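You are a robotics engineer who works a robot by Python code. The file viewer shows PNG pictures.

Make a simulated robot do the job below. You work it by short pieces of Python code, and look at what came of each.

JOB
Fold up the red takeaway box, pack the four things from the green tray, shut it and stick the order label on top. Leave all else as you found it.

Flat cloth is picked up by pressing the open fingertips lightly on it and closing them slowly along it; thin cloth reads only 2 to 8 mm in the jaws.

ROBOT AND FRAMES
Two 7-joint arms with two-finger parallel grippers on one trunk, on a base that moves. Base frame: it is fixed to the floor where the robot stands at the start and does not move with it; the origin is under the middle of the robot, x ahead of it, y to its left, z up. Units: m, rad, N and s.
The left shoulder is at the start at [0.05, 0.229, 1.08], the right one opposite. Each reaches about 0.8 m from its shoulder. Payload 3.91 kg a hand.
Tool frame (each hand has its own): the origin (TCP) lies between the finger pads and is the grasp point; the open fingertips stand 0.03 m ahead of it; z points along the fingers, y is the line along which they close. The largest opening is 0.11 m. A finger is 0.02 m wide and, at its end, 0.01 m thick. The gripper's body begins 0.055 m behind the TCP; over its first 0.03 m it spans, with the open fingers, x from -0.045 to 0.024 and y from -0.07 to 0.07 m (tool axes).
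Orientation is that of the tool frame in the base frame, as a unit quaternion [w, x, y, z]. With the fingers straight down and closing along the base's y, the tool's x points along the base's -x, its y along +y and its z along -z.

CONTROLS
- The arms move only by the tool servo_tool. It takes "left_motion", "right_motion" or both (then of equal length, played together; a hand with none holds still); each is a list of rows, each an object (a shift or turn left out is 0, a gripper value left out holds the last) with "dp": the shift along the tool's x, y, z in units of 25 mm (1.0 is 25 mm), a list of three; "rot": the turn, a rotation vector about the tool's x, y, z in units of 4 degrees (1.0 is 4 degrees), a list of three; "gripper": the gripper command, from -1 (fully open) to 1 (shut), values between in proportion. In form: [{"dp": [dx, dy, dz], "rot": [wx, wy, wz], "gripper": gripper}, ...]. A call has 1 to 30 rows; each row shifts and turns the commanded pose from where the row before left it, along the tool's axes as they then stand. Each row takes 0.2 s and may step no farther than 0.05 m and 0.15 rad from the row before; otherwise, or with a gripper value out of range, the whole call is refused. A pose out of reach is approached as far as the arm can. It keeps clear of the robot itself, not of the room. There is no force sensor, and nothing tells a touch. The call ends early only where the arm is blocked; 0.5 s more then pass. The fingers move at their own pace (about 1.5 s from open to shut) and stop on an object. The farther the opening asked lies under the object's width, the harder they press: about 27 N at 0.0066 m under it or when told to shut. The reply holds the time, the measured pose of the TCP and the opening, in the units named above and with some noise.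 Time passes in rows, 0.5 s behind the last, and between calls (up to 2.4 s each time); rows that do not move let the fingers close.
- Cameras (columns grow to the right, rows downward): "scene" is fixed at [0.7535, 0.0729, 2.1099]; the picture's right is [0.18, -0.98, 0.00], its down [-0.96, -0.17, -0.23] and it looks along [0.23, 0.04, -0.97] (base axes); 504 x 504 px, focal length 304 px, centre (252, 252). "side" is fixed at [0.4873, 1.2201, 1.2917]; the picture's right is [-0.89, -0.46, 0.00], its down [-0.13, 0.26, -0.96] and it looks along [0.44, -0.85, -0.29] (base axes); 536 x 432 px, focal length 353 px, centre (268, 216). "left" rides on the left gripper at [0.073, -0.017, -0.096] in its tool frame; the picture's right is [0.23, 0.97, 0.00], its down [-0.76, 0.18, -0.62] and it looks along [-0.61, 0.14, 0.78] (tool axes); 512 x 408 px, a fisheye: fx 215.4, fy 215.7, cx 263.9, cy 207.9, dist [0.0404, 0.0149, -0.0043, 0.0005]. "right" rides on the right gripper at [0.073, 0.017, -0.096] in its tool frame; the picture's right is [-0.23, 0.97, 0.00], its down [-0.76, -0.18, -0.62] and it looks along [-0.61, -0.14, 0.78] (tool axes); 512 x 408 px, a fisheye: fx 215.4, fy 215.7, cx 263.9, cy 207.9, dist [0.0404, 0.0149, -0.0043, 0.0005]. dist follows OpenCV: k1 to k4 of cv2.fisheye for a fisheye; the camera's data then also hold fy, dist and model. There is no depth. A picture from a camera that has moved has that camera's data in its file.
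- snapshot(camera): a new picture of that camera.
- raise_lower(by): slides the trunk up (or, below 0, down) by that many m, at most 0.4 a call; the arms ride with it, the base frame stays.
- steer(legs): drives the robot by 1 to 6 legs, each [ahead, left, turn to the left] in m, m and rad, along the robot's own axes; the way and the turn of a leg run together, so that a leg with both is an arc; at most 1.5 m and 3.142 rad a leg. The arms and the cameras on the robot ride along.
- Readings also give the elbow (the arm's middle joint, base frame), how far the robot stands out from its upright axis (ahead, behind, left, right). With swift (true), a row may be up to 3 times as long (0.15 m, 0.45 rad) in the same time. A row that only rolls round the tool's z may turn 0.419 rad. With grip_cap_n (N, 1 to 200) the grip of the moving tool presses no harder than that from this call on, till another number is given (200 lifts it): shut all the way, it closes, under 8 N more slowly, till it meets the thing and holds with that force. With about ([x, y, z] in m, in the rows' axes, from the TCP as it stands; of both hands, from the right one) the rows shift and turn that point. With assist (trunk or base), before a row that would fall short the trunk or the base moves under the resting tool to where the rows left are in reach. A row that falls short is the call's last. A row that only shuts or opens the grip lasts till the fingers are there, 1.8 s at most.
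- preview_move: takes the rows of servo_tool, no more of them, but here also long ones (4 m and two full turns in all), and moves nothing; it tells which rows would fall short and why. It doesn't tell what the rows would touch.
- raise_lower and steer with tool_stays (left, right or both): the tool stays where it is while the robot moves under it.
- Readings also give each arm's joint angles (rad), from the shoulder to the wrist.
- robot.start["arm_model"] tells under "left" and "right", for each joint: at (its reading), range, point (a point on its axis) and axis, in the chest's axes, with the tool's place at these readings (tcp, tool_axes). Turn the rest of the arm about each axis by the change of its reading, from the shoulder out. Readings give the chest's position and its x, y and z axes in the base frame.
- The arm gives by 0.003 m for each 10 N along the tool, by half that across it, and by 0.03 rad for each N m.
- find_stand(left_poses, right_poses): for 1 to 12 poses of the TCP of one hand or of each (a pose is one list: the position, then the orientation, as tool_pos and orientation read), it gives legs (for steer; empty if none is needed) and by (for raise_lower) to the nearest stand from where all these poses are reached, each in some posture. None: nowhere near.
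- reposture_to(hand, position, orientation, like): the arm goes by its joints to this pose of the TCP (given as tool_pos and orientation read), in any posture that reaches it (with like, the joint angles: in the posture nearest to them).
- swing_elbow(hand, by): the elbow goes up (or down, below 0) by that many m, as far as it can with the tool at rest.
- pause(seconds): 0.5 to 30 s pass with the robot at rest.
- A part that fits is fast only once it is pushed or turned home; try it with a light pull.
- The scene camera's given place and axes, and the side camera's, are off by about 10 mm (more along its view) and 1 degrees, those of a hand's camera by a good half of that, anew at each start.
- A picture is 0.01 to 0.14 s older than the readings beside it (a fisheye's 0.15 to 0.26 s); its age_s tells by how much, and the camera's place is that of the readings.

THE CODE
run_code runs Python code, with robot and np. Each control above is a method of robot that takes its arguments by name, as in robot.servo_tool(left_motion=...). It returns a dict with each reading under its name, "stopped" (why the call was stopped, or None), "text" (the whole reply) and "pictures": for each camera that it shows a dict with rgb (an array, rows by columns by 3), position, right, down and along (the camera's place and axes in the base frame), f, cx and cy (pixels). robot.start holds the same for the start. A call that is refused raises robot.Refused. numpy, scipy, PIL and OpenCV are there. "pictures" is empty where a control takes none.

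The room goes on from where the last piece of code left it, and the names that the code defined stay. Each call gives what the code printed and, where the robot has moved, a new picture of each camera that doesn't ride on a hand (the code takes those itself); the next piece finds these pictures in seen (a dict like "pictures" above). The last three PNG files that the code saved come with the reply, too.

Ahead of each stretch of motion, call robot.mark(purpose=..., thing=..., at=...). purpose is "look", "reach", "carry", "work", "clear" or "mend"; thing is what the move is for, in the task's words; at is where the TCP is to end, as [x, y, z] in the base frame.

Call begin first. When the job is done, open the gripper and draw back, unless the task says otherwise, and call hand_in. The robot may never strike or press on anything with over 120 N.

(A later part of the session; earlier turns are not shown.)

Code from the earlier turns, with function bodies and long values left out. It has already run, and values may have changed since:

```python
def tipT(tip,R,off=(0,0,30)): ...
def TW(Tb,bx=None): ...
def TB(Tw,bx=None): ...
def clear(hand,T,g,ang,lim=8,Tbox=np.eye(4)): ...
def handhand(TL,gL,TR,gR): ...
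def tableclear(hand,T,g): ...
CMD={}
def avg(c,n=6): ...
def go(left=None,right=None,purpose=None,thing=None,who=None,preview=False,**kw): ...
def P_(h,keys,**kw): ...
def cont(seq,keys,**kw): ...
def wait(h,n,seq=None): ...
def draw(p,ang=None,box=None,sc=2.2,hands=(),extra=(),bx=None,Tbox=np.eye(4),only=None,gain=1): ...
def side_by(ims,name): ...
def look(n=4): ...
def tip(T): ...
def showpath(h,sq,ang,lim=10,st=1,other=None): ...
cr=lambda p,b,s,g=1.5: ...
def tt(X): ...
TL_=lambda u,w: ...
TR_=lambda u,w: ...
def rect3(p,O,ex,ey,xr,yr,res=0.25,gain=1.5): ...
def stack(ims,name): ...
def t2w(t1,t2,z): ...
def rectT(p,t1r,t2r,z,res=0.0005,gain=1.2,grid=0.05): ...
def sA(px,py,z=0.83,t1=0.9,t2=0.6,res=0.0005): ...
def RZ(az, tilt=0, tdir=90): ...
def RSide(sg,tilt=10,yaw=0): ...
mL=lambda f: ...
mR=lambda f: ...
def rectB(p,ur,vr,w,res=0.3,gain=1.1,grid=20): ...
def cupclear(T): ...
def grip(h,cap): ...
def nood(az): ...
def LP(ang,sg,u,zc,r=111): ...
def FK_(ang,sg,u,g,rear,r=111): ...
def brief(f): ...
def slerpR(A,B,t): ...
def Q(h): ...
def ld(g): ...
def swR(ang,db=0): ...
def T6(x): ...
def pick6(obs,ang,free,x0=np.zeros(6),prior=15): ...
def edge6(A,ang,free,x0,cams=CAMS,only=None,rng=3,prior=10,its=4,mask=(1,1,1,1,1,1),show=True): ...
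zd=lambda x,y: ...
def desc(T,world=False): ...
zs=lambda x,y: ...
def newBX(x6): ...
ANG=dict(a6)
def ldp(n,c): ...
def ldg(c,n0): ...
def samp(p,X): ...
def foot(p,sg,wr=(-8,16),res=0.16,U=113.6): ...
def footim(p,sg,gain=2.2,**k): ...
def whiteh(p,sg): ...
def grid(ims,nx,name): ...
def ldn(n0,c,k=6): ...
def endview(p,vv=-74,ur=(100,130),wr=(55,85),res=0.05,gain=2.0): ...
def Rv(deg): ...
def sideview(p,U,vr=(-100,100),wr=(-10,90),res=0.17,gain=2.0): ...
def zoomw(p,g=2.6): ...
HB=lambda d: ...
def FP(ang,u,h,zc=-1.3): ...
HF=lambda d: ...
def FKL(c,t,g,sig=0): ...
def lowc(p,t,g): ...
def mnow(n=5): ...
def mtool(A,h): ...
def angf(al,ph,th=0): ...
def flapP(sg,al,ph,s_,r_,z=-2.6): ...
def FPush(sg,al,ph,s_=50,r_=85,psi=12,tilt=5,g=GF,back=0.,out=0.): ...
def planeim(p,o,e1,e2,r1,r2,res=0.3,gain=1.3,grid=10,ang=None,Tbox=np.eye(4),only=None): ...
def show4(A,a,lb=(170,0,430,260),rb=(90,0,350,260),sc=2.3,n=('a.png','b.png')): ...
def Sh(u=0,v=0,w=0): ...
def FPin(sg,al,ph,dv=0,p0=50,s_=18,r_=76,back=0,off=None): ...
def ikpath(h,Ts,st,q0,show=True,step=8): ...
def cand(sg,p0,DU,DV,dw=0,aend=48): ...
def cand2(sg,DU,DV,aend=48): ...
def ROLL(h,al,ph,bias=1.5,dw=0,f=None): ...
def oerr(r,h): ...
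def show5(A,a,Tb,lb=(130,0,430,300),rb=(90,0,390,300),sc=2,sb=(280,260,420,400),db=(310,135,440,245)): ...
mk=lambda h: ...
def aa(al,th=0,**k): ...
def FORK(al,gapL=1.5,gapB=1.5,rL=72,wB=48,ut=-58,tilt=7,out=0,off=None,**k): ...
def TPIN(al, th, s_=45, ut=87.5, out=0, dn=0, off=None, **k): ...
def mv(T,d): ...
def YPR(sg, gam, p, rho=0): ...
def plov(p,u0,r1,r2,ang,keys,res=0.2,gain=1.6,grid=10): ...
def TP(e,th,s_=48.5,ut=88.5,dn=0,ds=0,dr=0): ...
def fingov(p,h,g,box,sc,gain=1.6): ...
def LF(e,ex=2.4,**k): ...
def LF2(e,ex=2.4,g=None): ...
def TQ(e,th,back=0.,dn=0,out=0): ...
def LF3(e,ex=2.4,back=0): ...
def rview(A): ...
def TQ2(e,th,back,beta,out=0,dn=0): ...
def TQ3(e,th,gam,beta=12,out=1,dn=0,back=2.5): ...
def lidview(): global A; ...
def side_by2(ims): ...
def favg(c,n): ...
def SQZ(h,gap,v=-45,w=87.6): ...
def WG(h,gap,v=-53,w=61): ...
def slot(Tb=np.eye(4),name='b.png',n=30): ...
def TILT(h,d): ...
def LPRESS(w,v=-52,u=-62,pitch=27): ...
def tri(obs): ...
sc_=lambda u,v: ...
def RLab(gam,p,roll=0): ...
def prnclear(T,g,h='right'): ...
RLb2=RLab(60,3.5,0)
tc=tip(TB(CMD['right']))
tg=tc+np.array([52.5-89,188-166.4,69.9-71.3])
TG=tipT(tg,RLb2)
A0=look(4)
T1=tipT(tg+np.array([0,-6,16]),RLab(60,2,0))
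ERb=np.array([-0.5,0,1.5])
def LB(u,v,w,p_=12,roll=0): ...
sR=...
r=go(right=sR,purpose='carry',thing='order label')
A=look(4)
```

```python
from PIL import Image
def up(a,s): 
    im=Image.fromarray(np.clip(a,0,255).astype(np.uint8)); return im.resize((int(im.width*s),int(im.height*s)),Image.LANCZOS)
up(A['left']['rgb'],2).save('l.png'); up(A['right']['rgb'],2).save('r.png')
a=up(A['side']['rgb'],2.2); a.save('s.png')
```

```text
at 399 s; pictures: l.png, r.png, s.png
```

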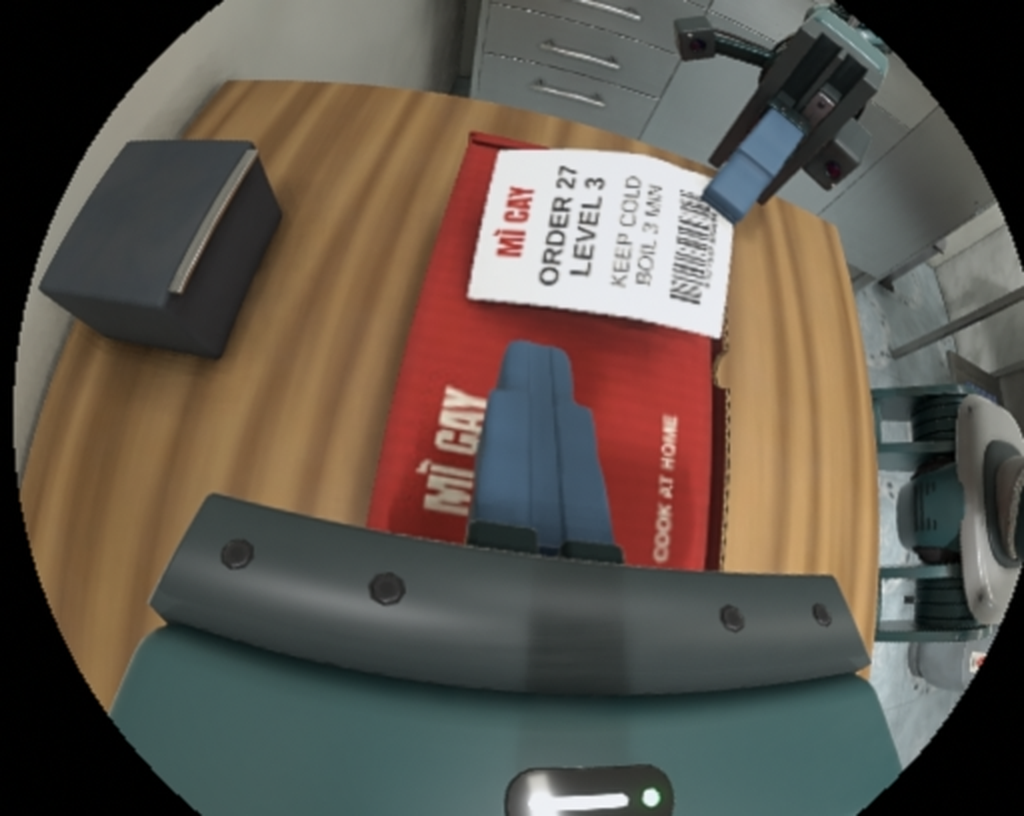

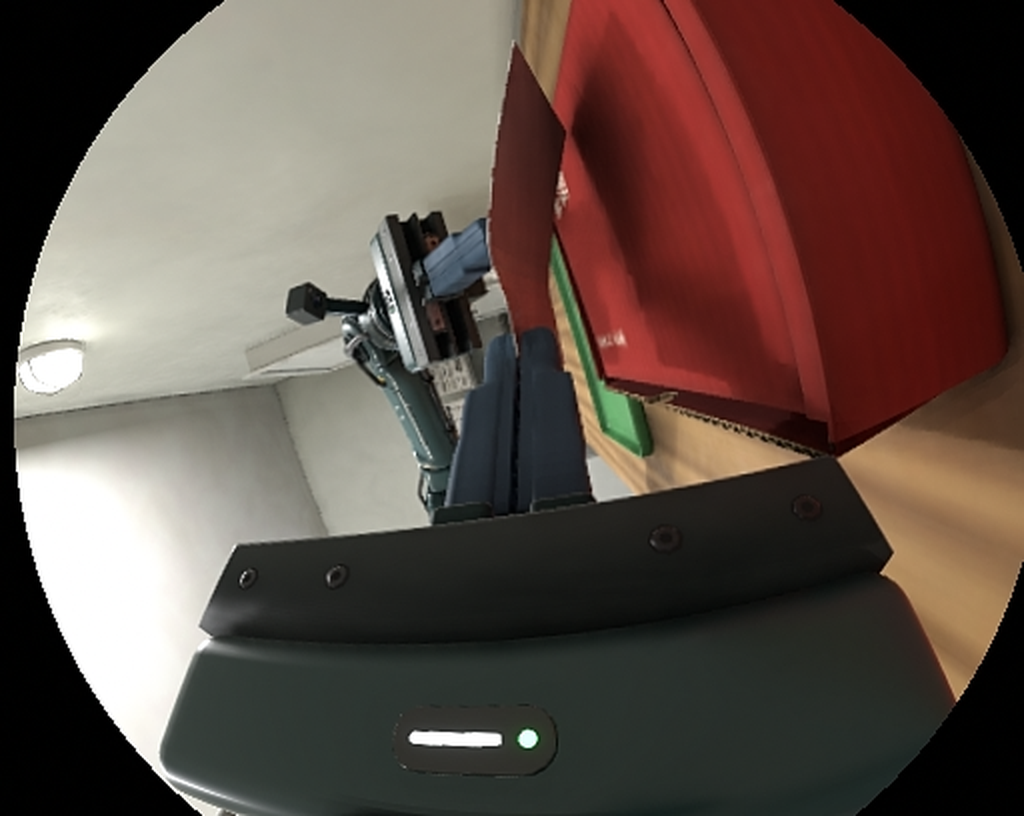

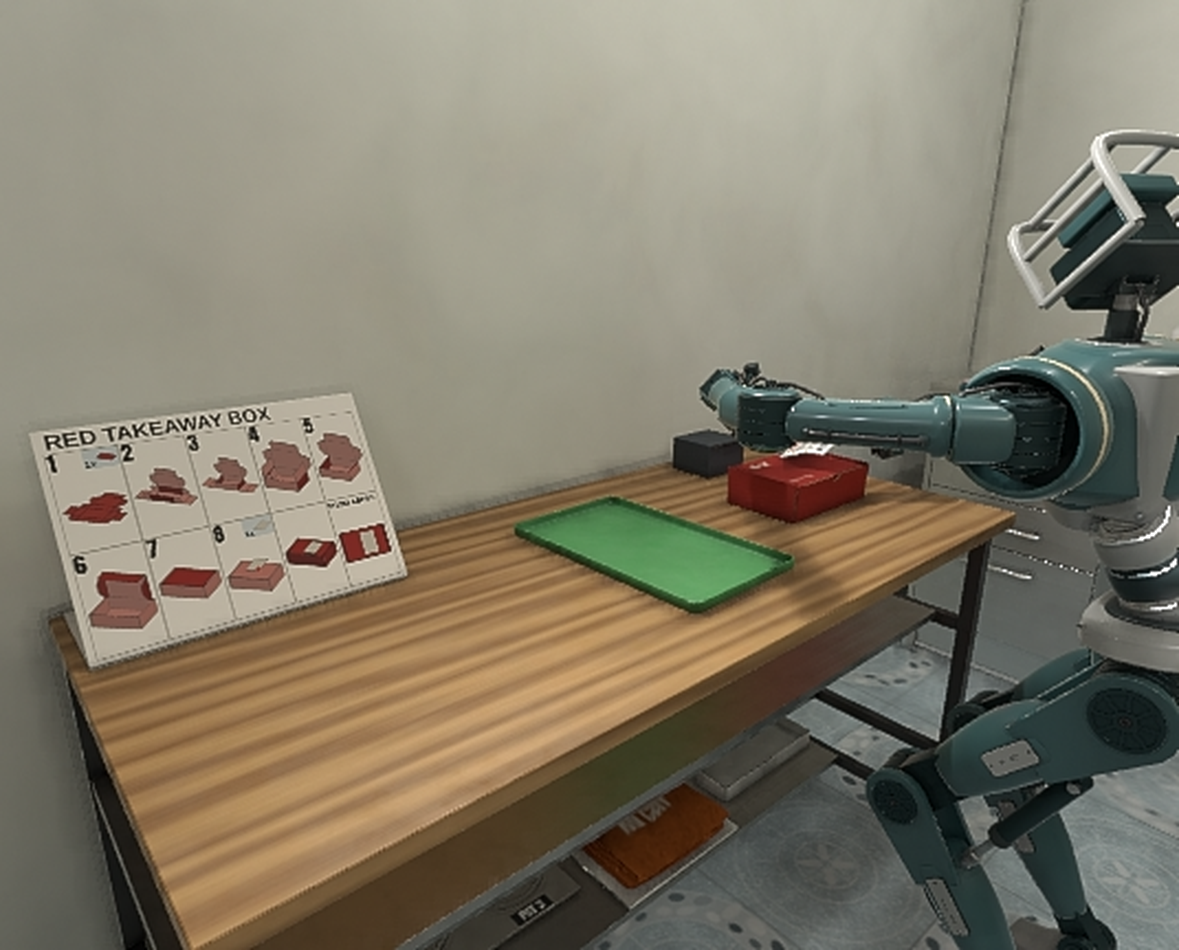

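```python
B=avg('side',12)
im=Image.fromarray(np.clip(B['rgb'],0,255).astype(np.uint8)).crop((95,215,195,285)).resize((1200,840),Image.BICUBIC); im.save('card.png')
T1=LB(48,-46,84,12)
sq=P_('right',[(T1,0)],mm=7)
print(len(sq))
showpath('right',sq,ANG,lim=12,other=(TB(CMD['left']),0))
r=go(right=sq,preview=True)
print(r['text'] if isinstance(r,dict) else r)
```

```text
8
[ 46. -41. 122.] 0 {} tab 72.7 101
[ 46. -42. 116.] 0 {} tab 67.4 101
[ 47. -43. 110.] 0 {} tab 61.2 102
[ 47. -44. 103.] 0 {} tab 55.0 103
[ 47. -44.  97.] 0 {} tab 48.8 105
[ 48. -45.  90.] 0 {'F': 'F+:12', 'lid': 'F+:12', 'tuck': 'F+:11', 'iR': 'c+:12'} tab 42.6 107
[ 48. -46.  85.] 0 {'F': 'F+:7', 'lid': 'F+:7', 'tuck': 'F+:6', 'eFR': 'c+:11', 'oR': 'c+:9', 'sR': 'c+:8', 'iR': 'c+:7'} tab 37.6 108
[ 49. -46.  83.] 0 {'F': 'F+:4', 'lid': 'F+:4', 'tuck': 'F+:4', 'eFR': 'c+:8', 'oR': 'c+:6', 'sR': 'c+:5', 'iR': 'c+:4', 'dR': 'F+:10'} tab 35.2 109
8 rows; every row is in reach
every row is in reach
at 399 s; pictures: scene, side, card.png
```

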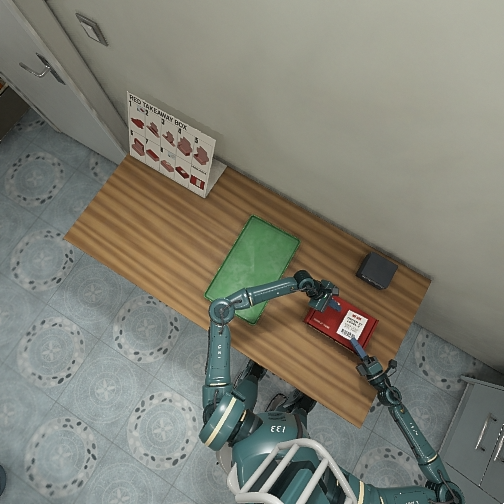

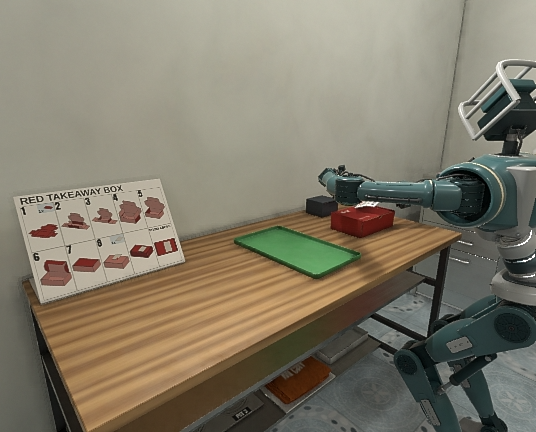

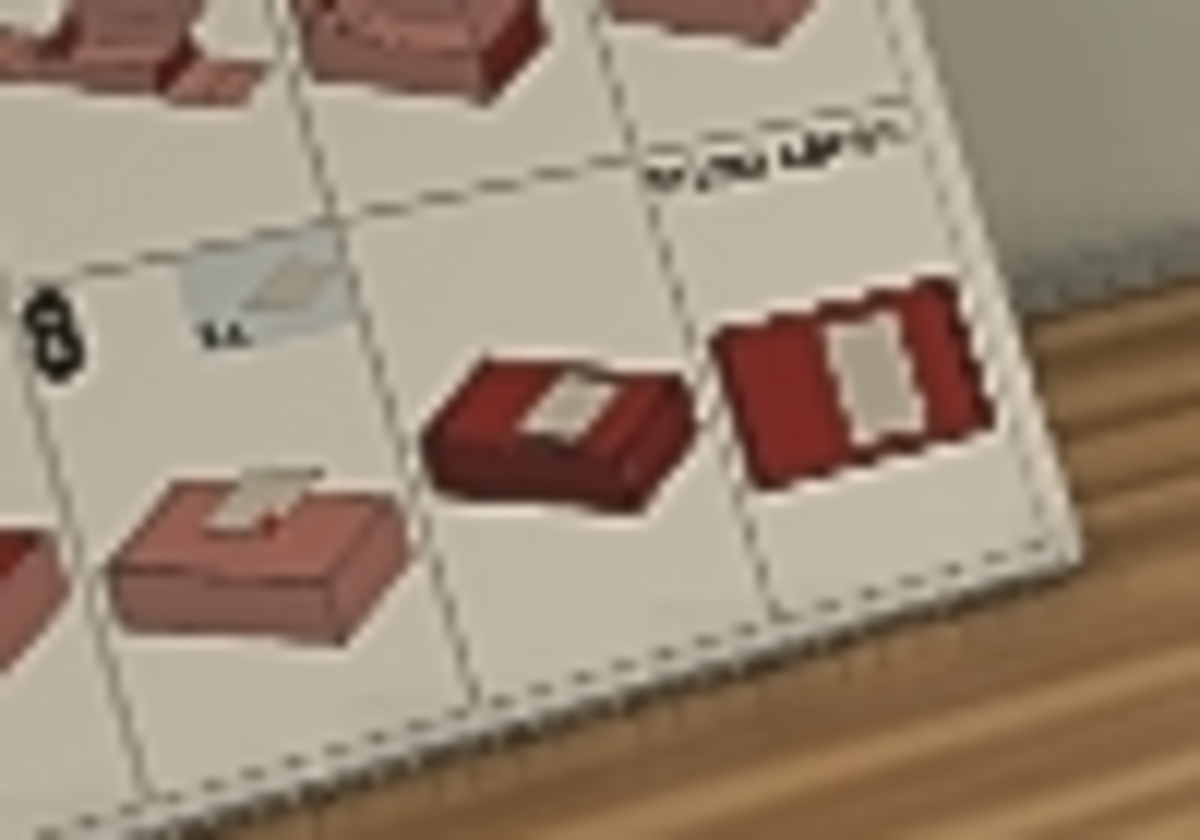

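```python
r=go(right=sq,purpose='carry',thing='order label',who='right')
print(r['stopped'] if isinstance(r,dict) else r)
A=look(4)
print(np.round(tip(TB(mtool(A,'right'))),1))
up(A['left']['rgb'],2).save('l.png'); up(A['right']['rgb'],2).save('r.png')
```

```text
t=400.4 stopped: None chest [0.3139, -0.0701, 1.07]
left tcpB [-66.7  29.5 133. ] err [ 0.9 -0.5  1.9] 0.4deg open 0.0 [ 1.55  0.63 -1.62  1.33 -0.73  0.95 -1.15]
right tcpB [ 73.1 -60.5  89.5] err [-0.8  0.2  0.8] 0.4deg open 0.0 [ 1.19  1.03 -1.59  2.01 -0.02  0.05 -0.32]
None
[30589.6 89393.4 88233.7]
at 400 s; pictures: scene, side, l.png, r.png
```

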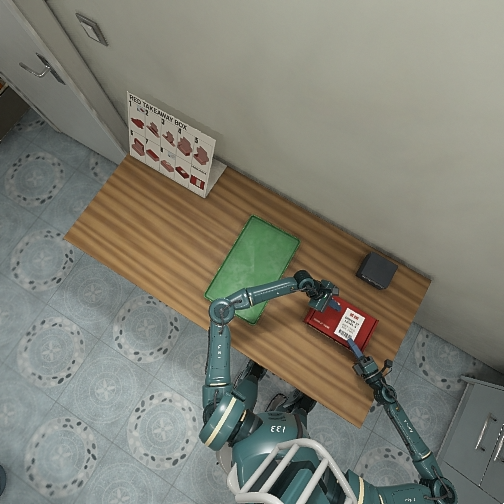

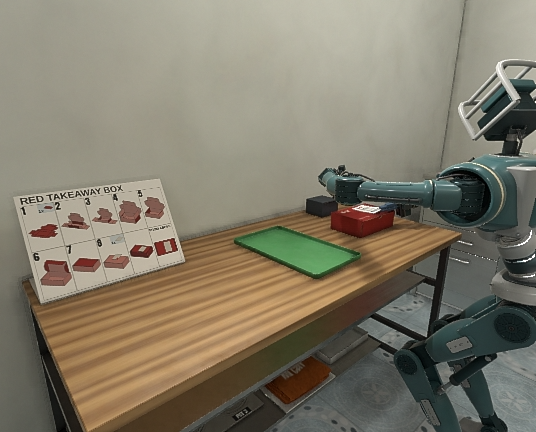

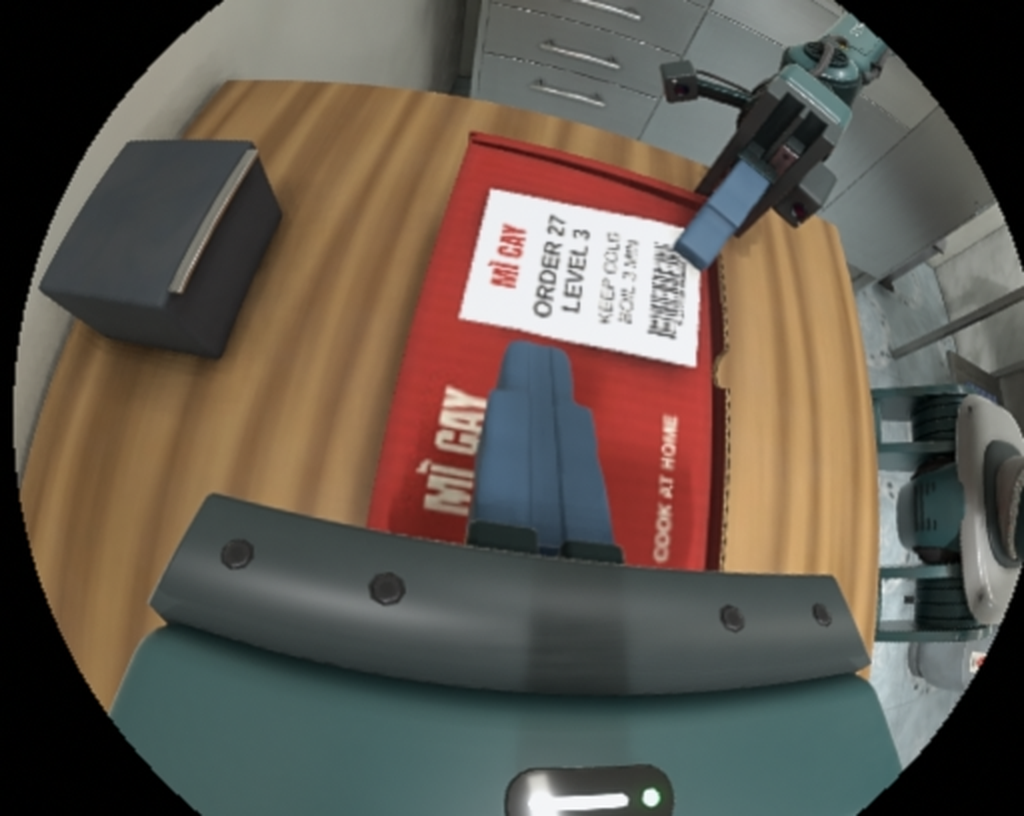

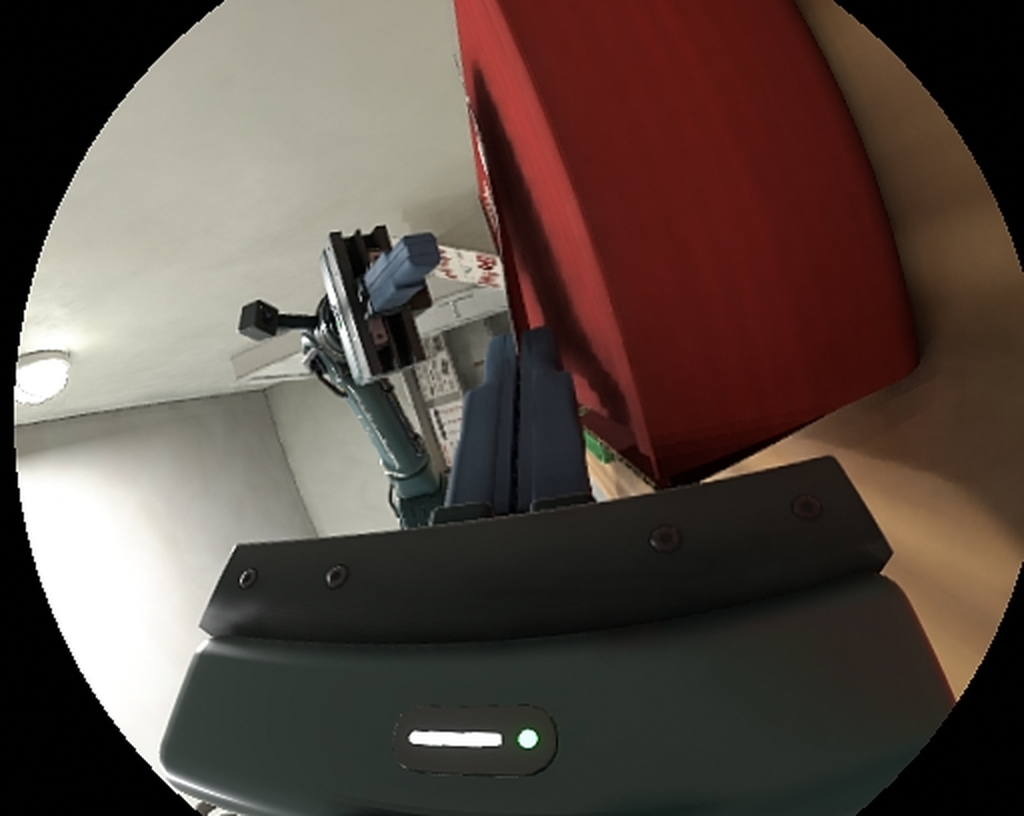

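```python
im=rectB(A['left'],(-60,130),(-95,95),72,res=0.2)
print(type(im), getattr(im,'size',None))
(im if isinstance(im,Image.Image) else Image.fromarray(im)).save('rb.png')
im=rectB(A['scene'],(-140,140),(-110,110),72,res=0.3)
(im if isinstance(im,Image.Image) else Image.fromarray(im)).save('rs.png')
print(np.round(tip(mtool(A,'right')),1), np.round(tip(mtool(A,'left')),1))
```

```text
<class 'PIL.Image.Image'> (950, 950)
[ 47.3 -47.   82.9] [-43.1  30.6 116.2]
at 400 s; pictures: rb.png, rs.png
```

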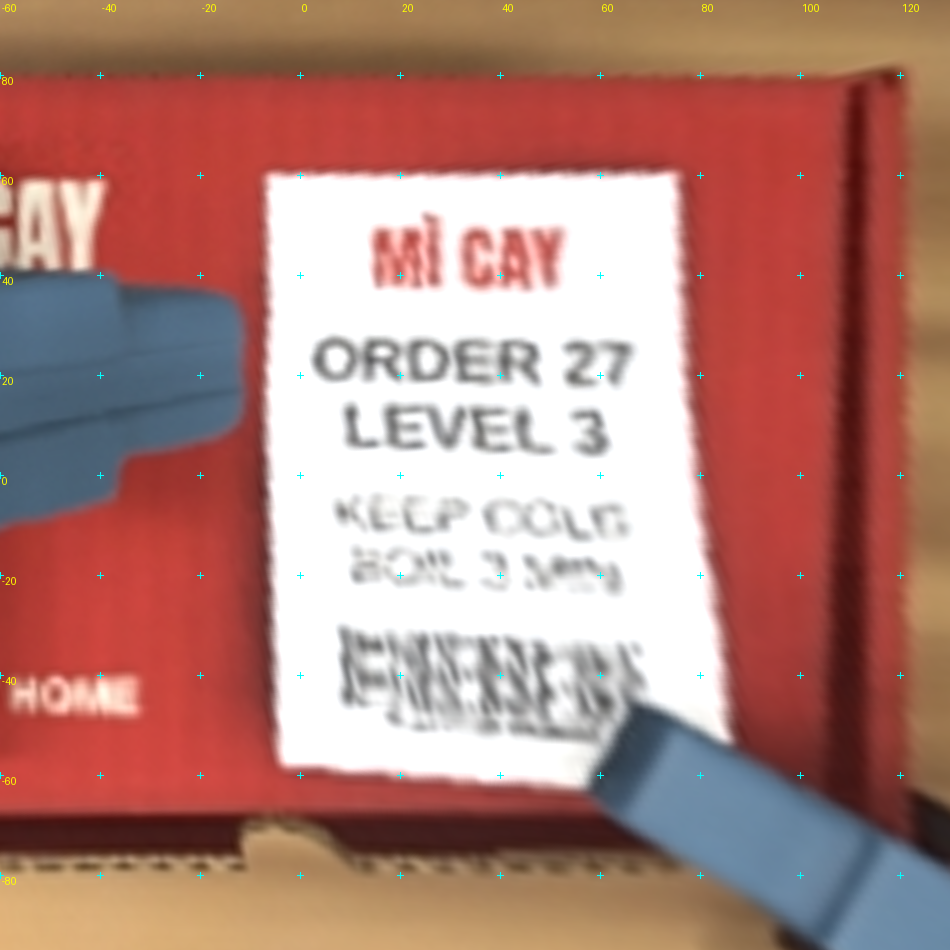

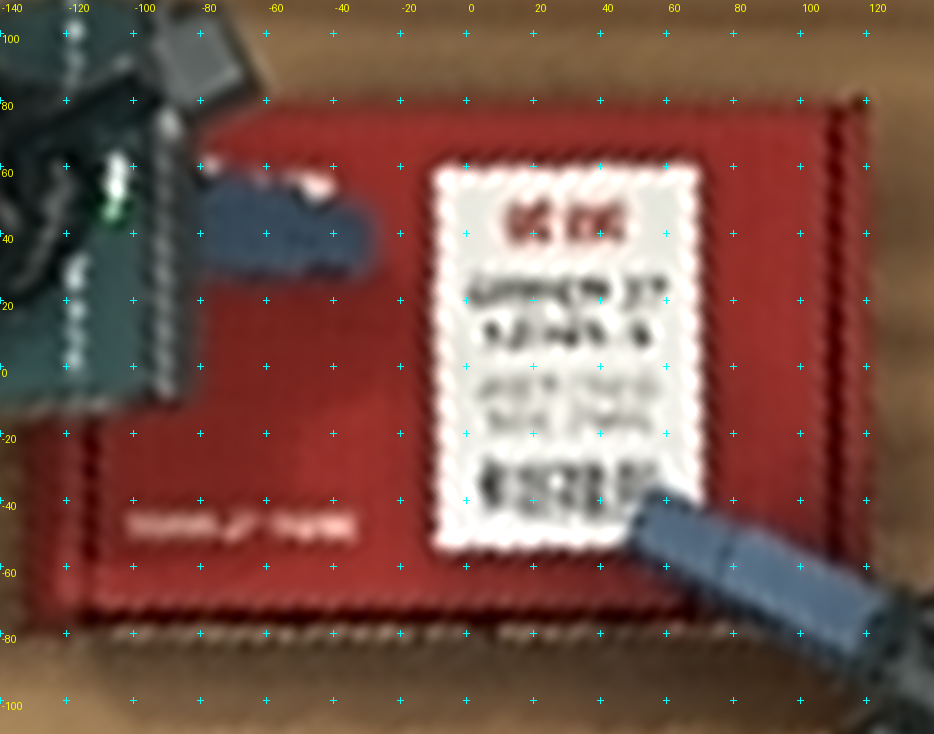

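```python
K=[(LPRESS(88,u=6,v=42,pitch=35),0),(LPRESS(74,u=8,v=42,pitch=35),0,0.6),(LPRESS(65,u=8,v=42,pitch=35),0,0.35)]
try:
    sq=P_('left',K,mm=16)
except Exception as e:
    print('ERR',e)
showpath('left',sq,ANG,lim=12,other=(TB(CMD['right']),0))
print([prnclear(TB(T),g,'left') for T,g in sq])
r=go(left=sq,preview=True)
```

```text
[-37.  31. 112.] 0 {} tab 105.0 105
[-26.  34. 108.] 0 {} tab 100.8 96
[-13.  37. 103.] 0 {} tab 95.9 88
[ 1. 40. 98.] 0 {} tab 91.0 81
[11. 42. 92.] 0 {} tab 85.3 77
[13. 42. 83.] 0 {'lid': 'f-:6'} tab 76.8 76
[13. 42. 77.] 0 {'lid': 'f-:-0'} tab 70.3 76
[13. 42. 73.] 0 {'lid': 'f-:-2'} tab 66.2 77
[13. 42. 71.] 0 {'lid': 'f-:-4'} tab 64.2 77
[np.float64(150.0), np.float64(139.9), np.float64(128.5), np.float64(117.8), np.float64(109.1), np.float64(105.4), np.float64(103.1), np.float64(102.0), np.float64(101.4)]
9 rows; every row is in reach
at 400 s; pictures: scene, side
```

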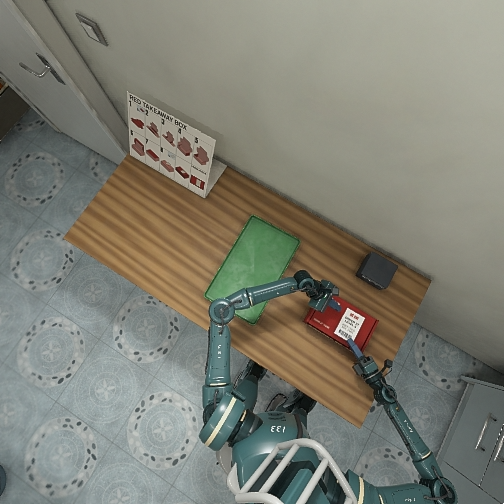

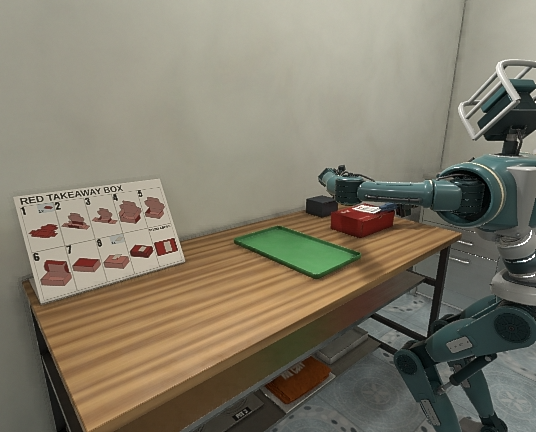

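```python
r=go(left=sq,purpose='work',thing='order label',who='left')
A=look(4)
print(np.round(tip(mtool(A,'right')),1), np.round(tip(mtool(A,'left')),1), np.round(tip(TB(CMD['left'])),1))
up(A['left']['rgb'],2).save('l.png'); up(A['right']['rgb'],2).save('r.png')
```

```text
t=402.4 stopped: None chest [0.3123, -0.071, 1.0759]
left tcpB [-8.3 42.  97. ] err [ 3.2 -0.   8.9] 0.7deg open 0.0 [ 1.47  0.46 -1.62  1.2  -0.75  0.87 -1.18]
right tcpB [ 73.5 -59.3  91.4] err [-0.4  1.4  2.7] 0.4deg open 0.0 [ 1.16  1.02 -1.57  2.   -0.02  0.05 -0.33]
[ 47.  -46.6  84.5] [14.5 42.3 80.6] [13.  42.  70.9]
at 402 s; pictures: scene, side, l.png, r.png
```

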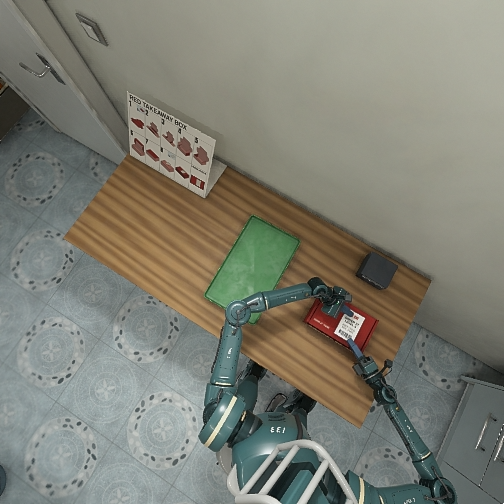

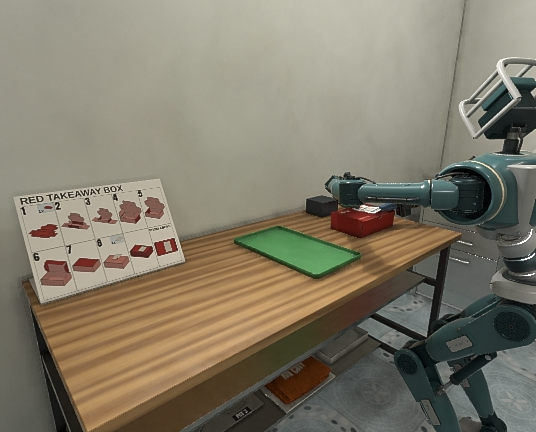

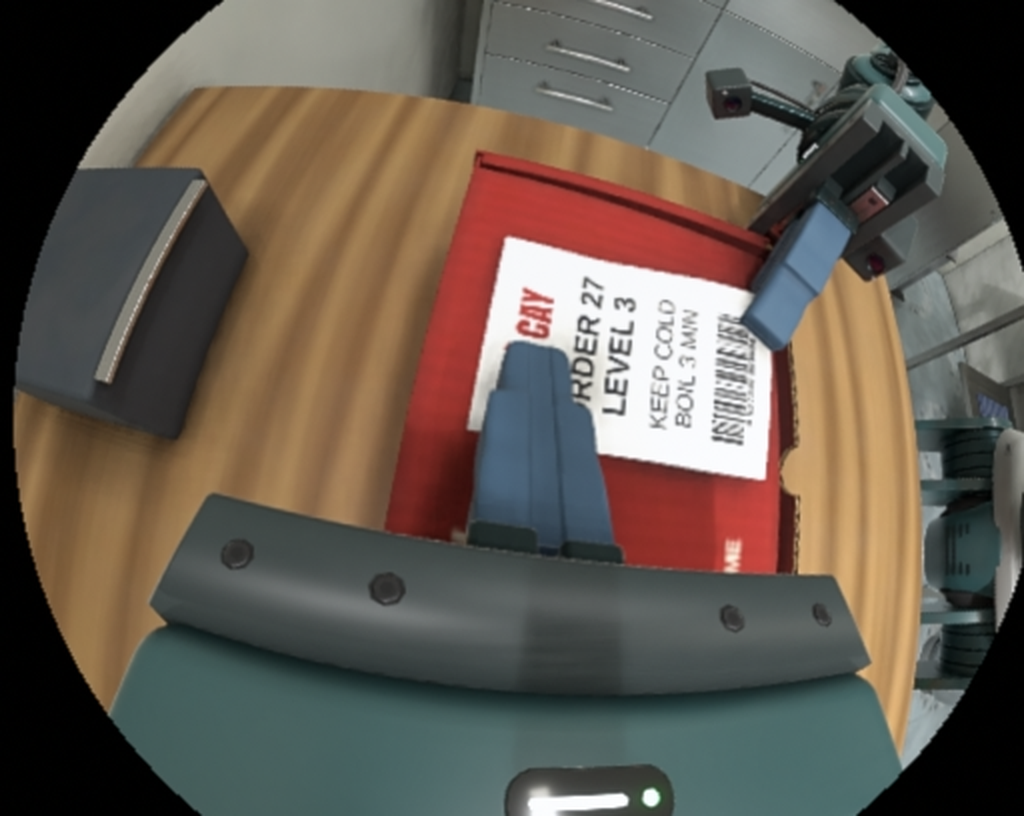

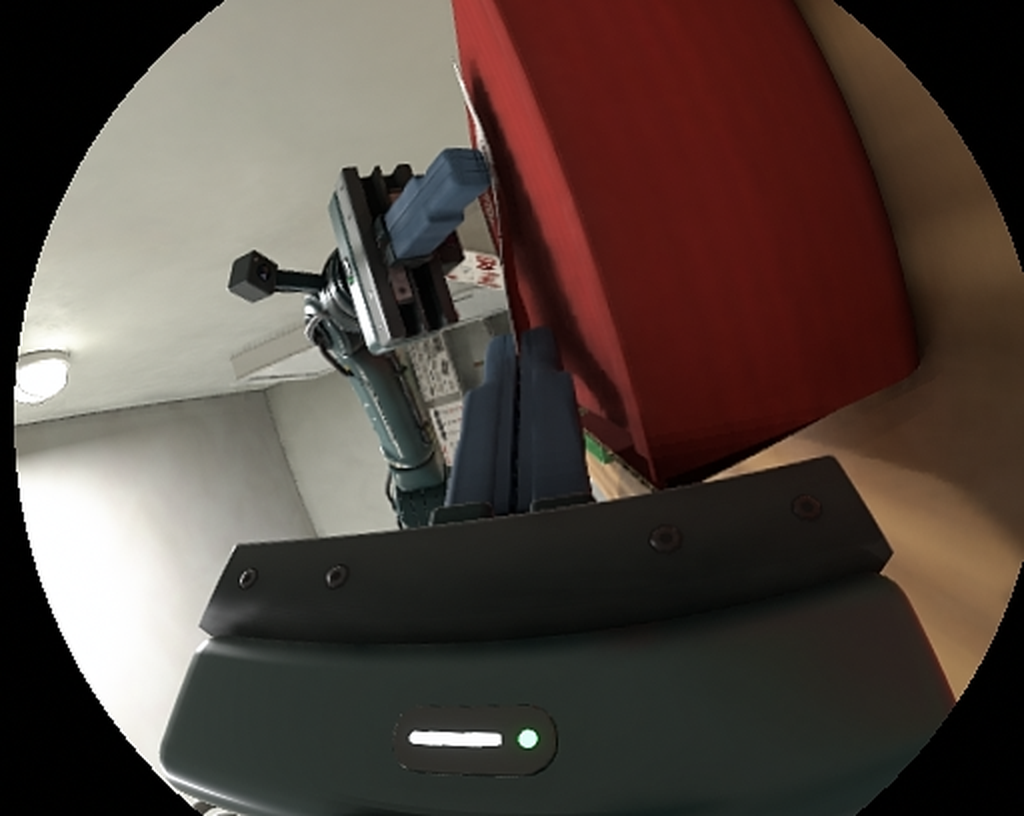

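```python
T0=TB(CMD['right'])
dh=np.array([np.sin(np.radians(60)),-np.cos(np.radians(60)),0])
K=[(mv(T0,(0,0,3.5)),9,0.3),(mv(T0,dh*25+np.array([0,0,5])),9),(mv(T0,dh*60+np.array([0,0,12])),9)]
sq=P_('right',K,mm=12)
showpath('right',sq,ANG,lim=12,other=(TB(CMD['left']),0))
r=go(right=sq,preview=True)
```

```text
[ 49. -46.  83.] 2 {'F': 'F+:4', 'lid': 'F+:4', 'tuck': 'F+:3', 'eFR': 'c+:8', 'oR': 'c+:6', 'sR': 'c+:5', 'iR': 'c+:4', 'dR': 'F+:10'} tab 35.9 77
[ 49. -46.  85.] 6 {'F': 'F+:4', 'lid': 'F+:4', 'tuck': 'F+:3', 'eFR': 'c+:8', 'oR': 'c+:5', 'sR': 'c+:5', 'iR': 'c+:4', 'dR': 'F+:9'} tab 37.4 78
[ 51. -48.  86.] 9 {'F': 'F+:3', 'lid': 'F+:4', 'tuck': 'F+:2', 'eFR': 'c+:7', 'oR': 'c+:5', 'sR': 'c+:6', 'iR': 'c+:5', 'dR': 'F+:8'} tab 38.8 80
[ 61. -53.  87.] 9 {'F': 'F+:1', 'lid': 'F+:4', 'tuck': 'F+:3', 'eFR': 'F+:9', 'oR': 'F+:7', 'sR': 'F+:6', 'iR': 'F+:5', 'dR': 'F+:7'} tab 39.5 90
[ 70. -59.  88.] 9 {'F': 'F+:2', 'lid': 'F+:5', 'tuck': 'F+:4', 'eFR': 'F+:8', 'oR': 'F+:6', 'sR': 'F+:4', 'iR': 'F+:3', 'dR': 'F+:5'} tab 40.2 99
[ 80. -64.  90.] 9 {'F': 'F+:4', 'lid': 'F+:7', 'tuck': 'f+:6', 'eFR': 'F+:8', 'oR': 'F+:5', 'sR': 'F+:4', 'iR': 'F+:3', 'dR': 'F+:8'} tab 42.4 110
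[ 89. -69.  92.] 9 {'F': 'F+:6', 'lid': 'f+:10', 'tuck': 'f+:8', 'eFR': 'F+:9', 'oR': 'F+:6', 'sR': 'F+:7', 'iR': 'F+:8', 'dR': 'f+:11'} tab 44.5 120
[ 97. -74.  94.] 9 {'F': 'f+:8', 'lid': 'f+:11', 'tuck': 'f+:10', 'oR': 'f+:11', 'sR': 'f+:10', 'iR': 'f+:9', 'dR': 'f+:11'} tab 46.3 128
[100. -76.  95.] 9 {'F': 'f+:9', 'tuck': 'f+:11', 'oR': 'f+:11', 'sR': 'f+:10', 'iR': 'f+:9', 'dR': 'f+:11'} tab 47.2 132
9 rows; every row is in reach
at 402 s; pictures: scene, side
```

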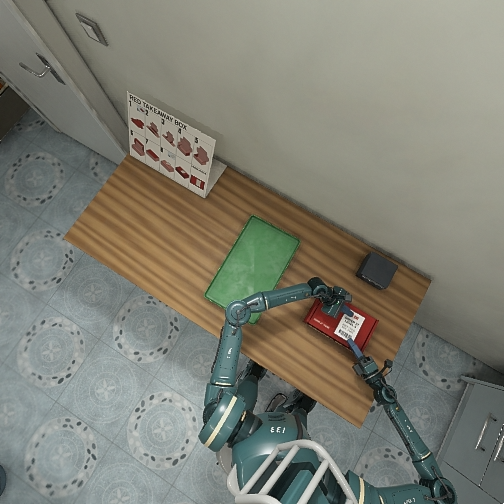

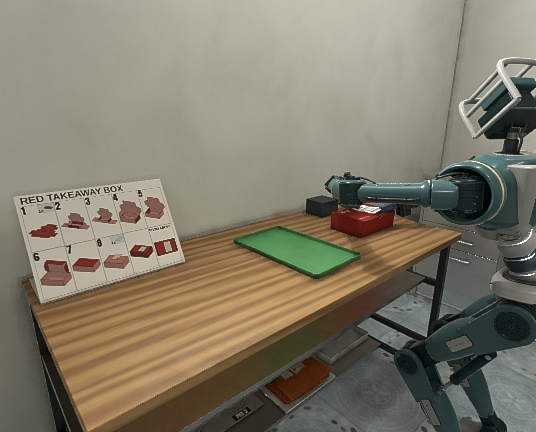

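```python
K=[(mv(T0,(0,0,4.5)),9,0.3),(mv(T0,dh*25+np.array([0,0,7])),9),(mv(T0,dh*60+np.array([0,0,14])),9)]
sq=P_('right',K,mm=12)
r=go(right=sq,purpose='clear',thing='order label',who='right')
A=look(4)
print(np.round(tip(mtool(A,'right')),1), np.round(tip(mtool(A,'left')),1), np.round(tip(TB(CMD['left'])),1))
up(A['left']['rgb'],2).save('l.png'); up(A['right']['rgb'],2).save('r.png')
rectB(A['left'],(-60,130),(-95,95),72,res=0.2).save('rb.png')
```

```text
t=405.3 stopped: None chest [0.3122, -0.071, 1.0757]
left tcpB [-8.3 41.8 96.9] err [ 3.2 -0.2  8.8] 0.8deg open 0.0 [ 1.47  0.46 -1.62  1.2  -0.75  0.87 -1.18]
right tcpB [126.7 -90.6 103.1] err [0.8 0.1 0.4] 0.2deg open 10.3 [ 1.16  1.23 -1.56  2.1  -0.02  0.16 -0.33]
[100.9 -77.2  97.5] [14.2 43.7 80.5] [13.  42.  70.9]
at 405 s; pictures: scene, side, l.png, r.png, rb.png
```

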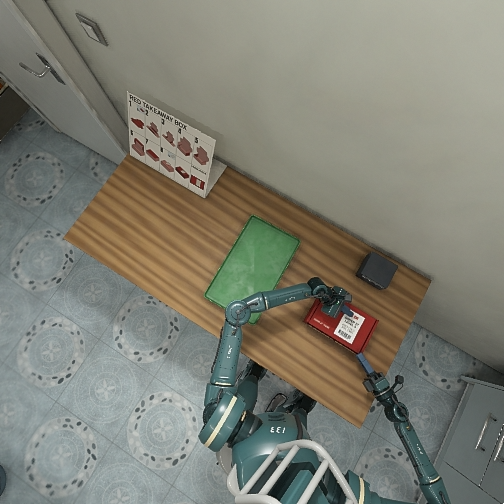

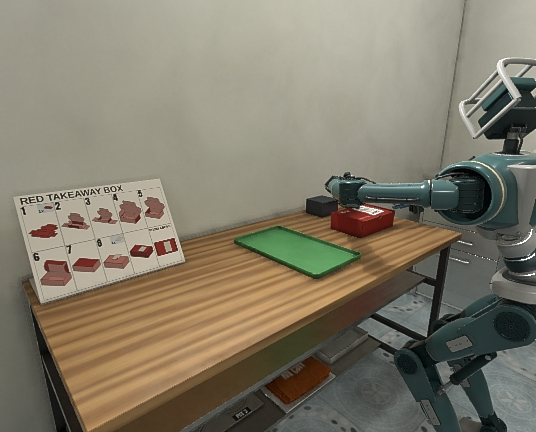

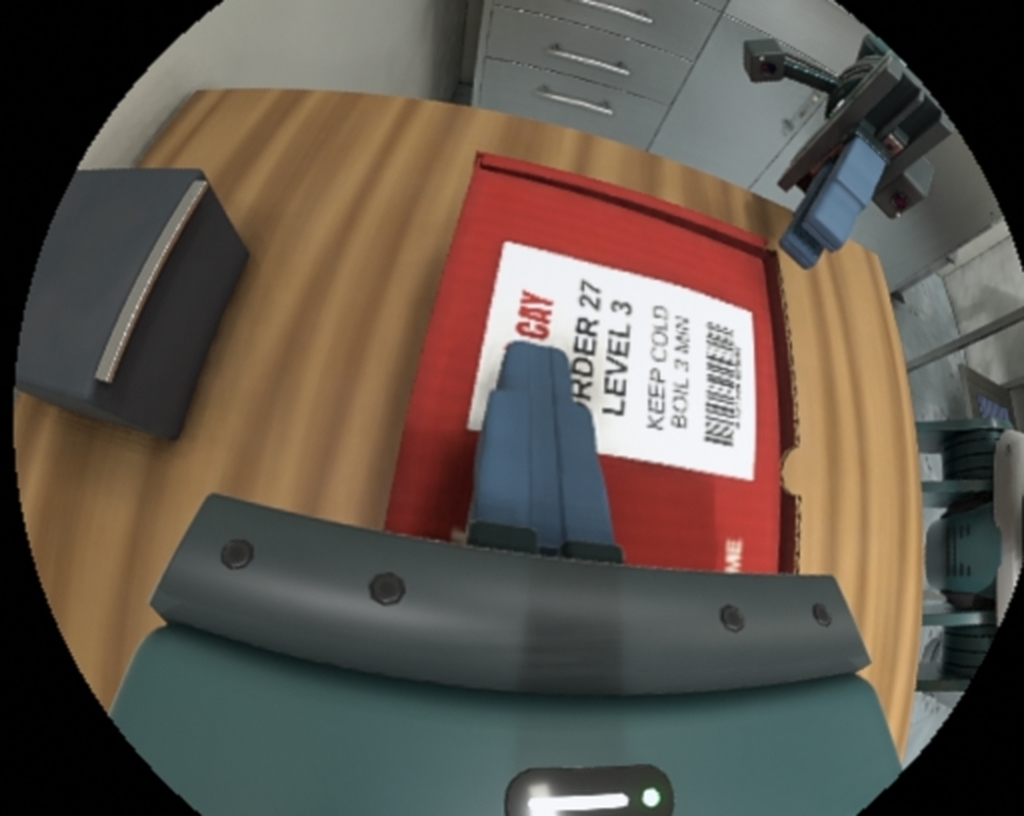

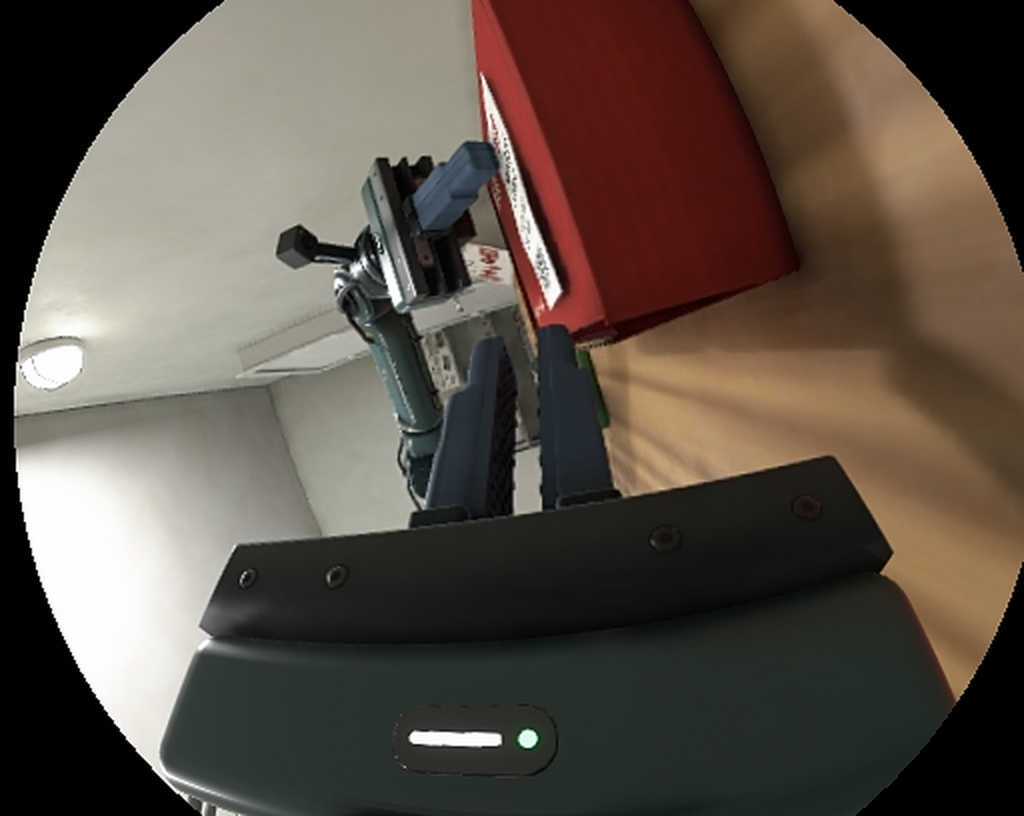

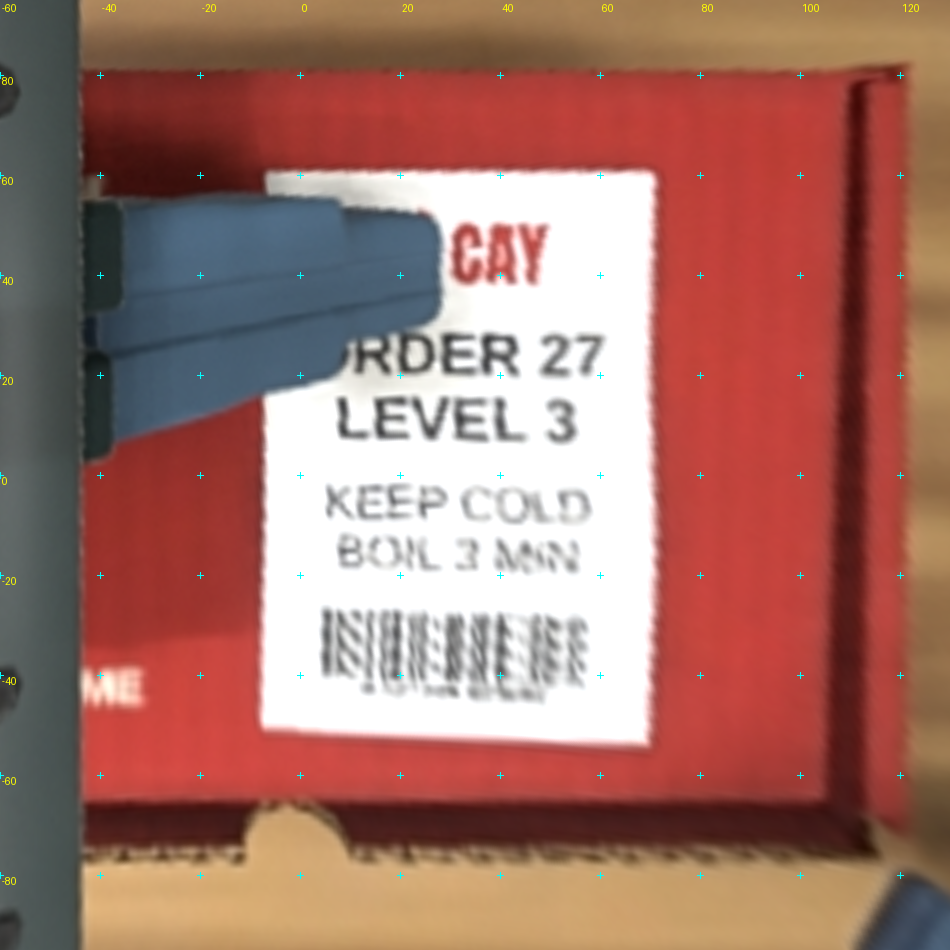

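```python
def wpress(v): return 63.6+ (v-3)*0.035
def dabs(p0,pts):
    out=[]; a=np.array(p0,float)
    for b in pts:
        b=np.array(b,float); wb=wpress(b[1])
        for f,w in [(0,76.5),(0.35,83),(0.9,81),(1,72),(1,wb),(1,wb-0.3)]:
            q=a+(b-a)*f
            out.append((LPRESS(w,u=q[0],v=q[1],pitch=35),0))
        a=b
    return out
# see what P_ returns (frame of the rows)
t=P_('left',[(LPRESS(76,u=8,v=42,pitch=35),0)],mm=30); print(len(t), np.round(t[-1][0],3), t[-1][1]); print(np.round(TW(LPRESS(76,u=8,v=42,pitch=35)),3))
D1=[(TW(T),g) for T,g in dabs((8,42),[(31,43),(55,43),(55,3),(29,3)])]
D2=[(TW(T),g) for T,g in dabs((29,3),[(3,3),(3,-36),(29,-36),(55,-36)])]
showpath('left',(D1+D2)[4:],ANG,lim=12,st=6,other=(TB(CMD['right']),9))
print([prnclear(TB(T),g,'left') for T,g in (D1+D2)[4::6]])
r=go(left=D1,preview=True)
```

```text
2 [[-0.21  -0.93  -0.301  0.842]
 [-0.534  0.367 -0.762 -0.286]
 [ 0.819 -0.    -0.574  0.902]
 [ 0.     0.     0.     1.   ]] 0.0
[[-0.21  -0.93  -0.301  0.842]
 [-0.534  0.367 -0.762 -0.286]
 [ 0.819  0.    -0.574  0.902]
 [ 0.     0.     0.     1.   ]]
[36. 43. 71.] 0 {'lid': 'f+:-4'} tab 64.2 120
[60. 43. 71.] 0 {'lid': 'f+:-4'} tab 64.2 109
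[60.  3. 69.] 0 {'lid': 'f-:-5'} tab 62.8 74
[34.  3. 69.] 0 {'lid': 'f-:-5'} tab 62.8 91
[ 8.  3. 69.] 0 {'lid': 'f-:-5'} tab 62.8 111
[  8. -36.  68.] 0 {'lid': 'f-:-5'} tab 61.4 93
[ 34. -36.  68.] 0 {'lid': 'f-:-5'} tab 61.4 70
[ 60. -36.  68.] 0 {'lid': 'f-:-5'} tab 61.4 48
[np.float64(93.8), np.float64(92.2), np.float64(131.0), np.float64(132.4), np.float64(138.4), np.float64(175.1), np.float64(170.4), np.float64(169.3)]
24 rows; every row is in reach
at 405 s; pictures: scene, side
```

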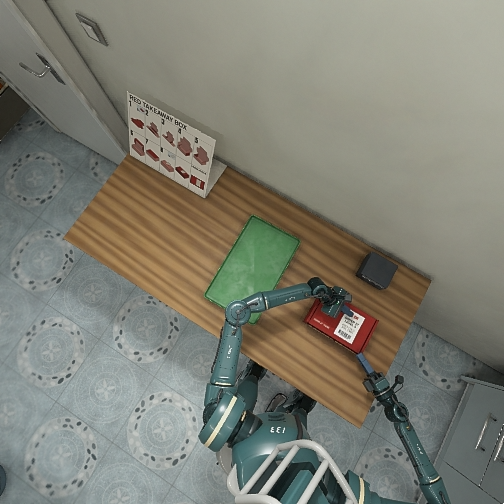

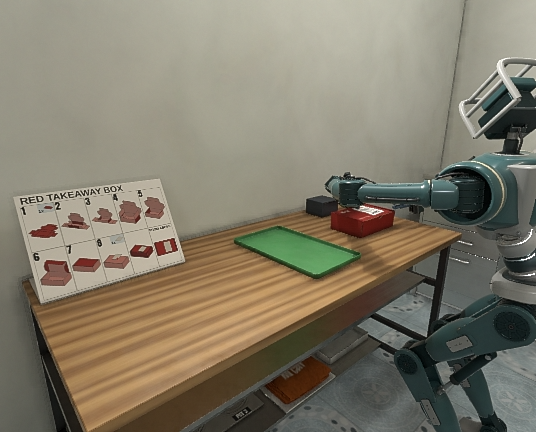

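```python
r=go(left=D1,purpose='work',thing='order label',who='left')
A=look(4)
print(np.round(tip(mtool(A,'right')),1), np.round(tip(mtool(A,'left')),1), np.round(tip(TB(CMD['left'])),1))
up(A['left']['rgb'],2).save('l.png'); up(A['right']['rgb'][10:210,190:410],5).save('r.png')
rectB(A['left'],(-60,130),(-95,95),72,res=0.2).save('rb.png')
```

```text
t=410.4 stopped: None chest [0.3119, -0.0696, 1.0675]
left tcpB [11.5  2.6 96. ] err [ 2.1 -0.4  9.6] 0.8deg open 0.0 [ 1.52  0.5  -1.69  1.41 -0.78  0.73 -1.06]
right tcpB [126.9 -89.9 103.4] err [1.1 0.8 0.7] 0.3deg open 10.3 [ 1.21  1.24 -1.6   2.12 -0.04  0.16 -0.3 ]
[101.1 -76.7  97.8] [36.2  3.5 80.1] [34.   3.  69.2]
at 410 s; pictures: scene, side, l.png, r.png, rb.png
```

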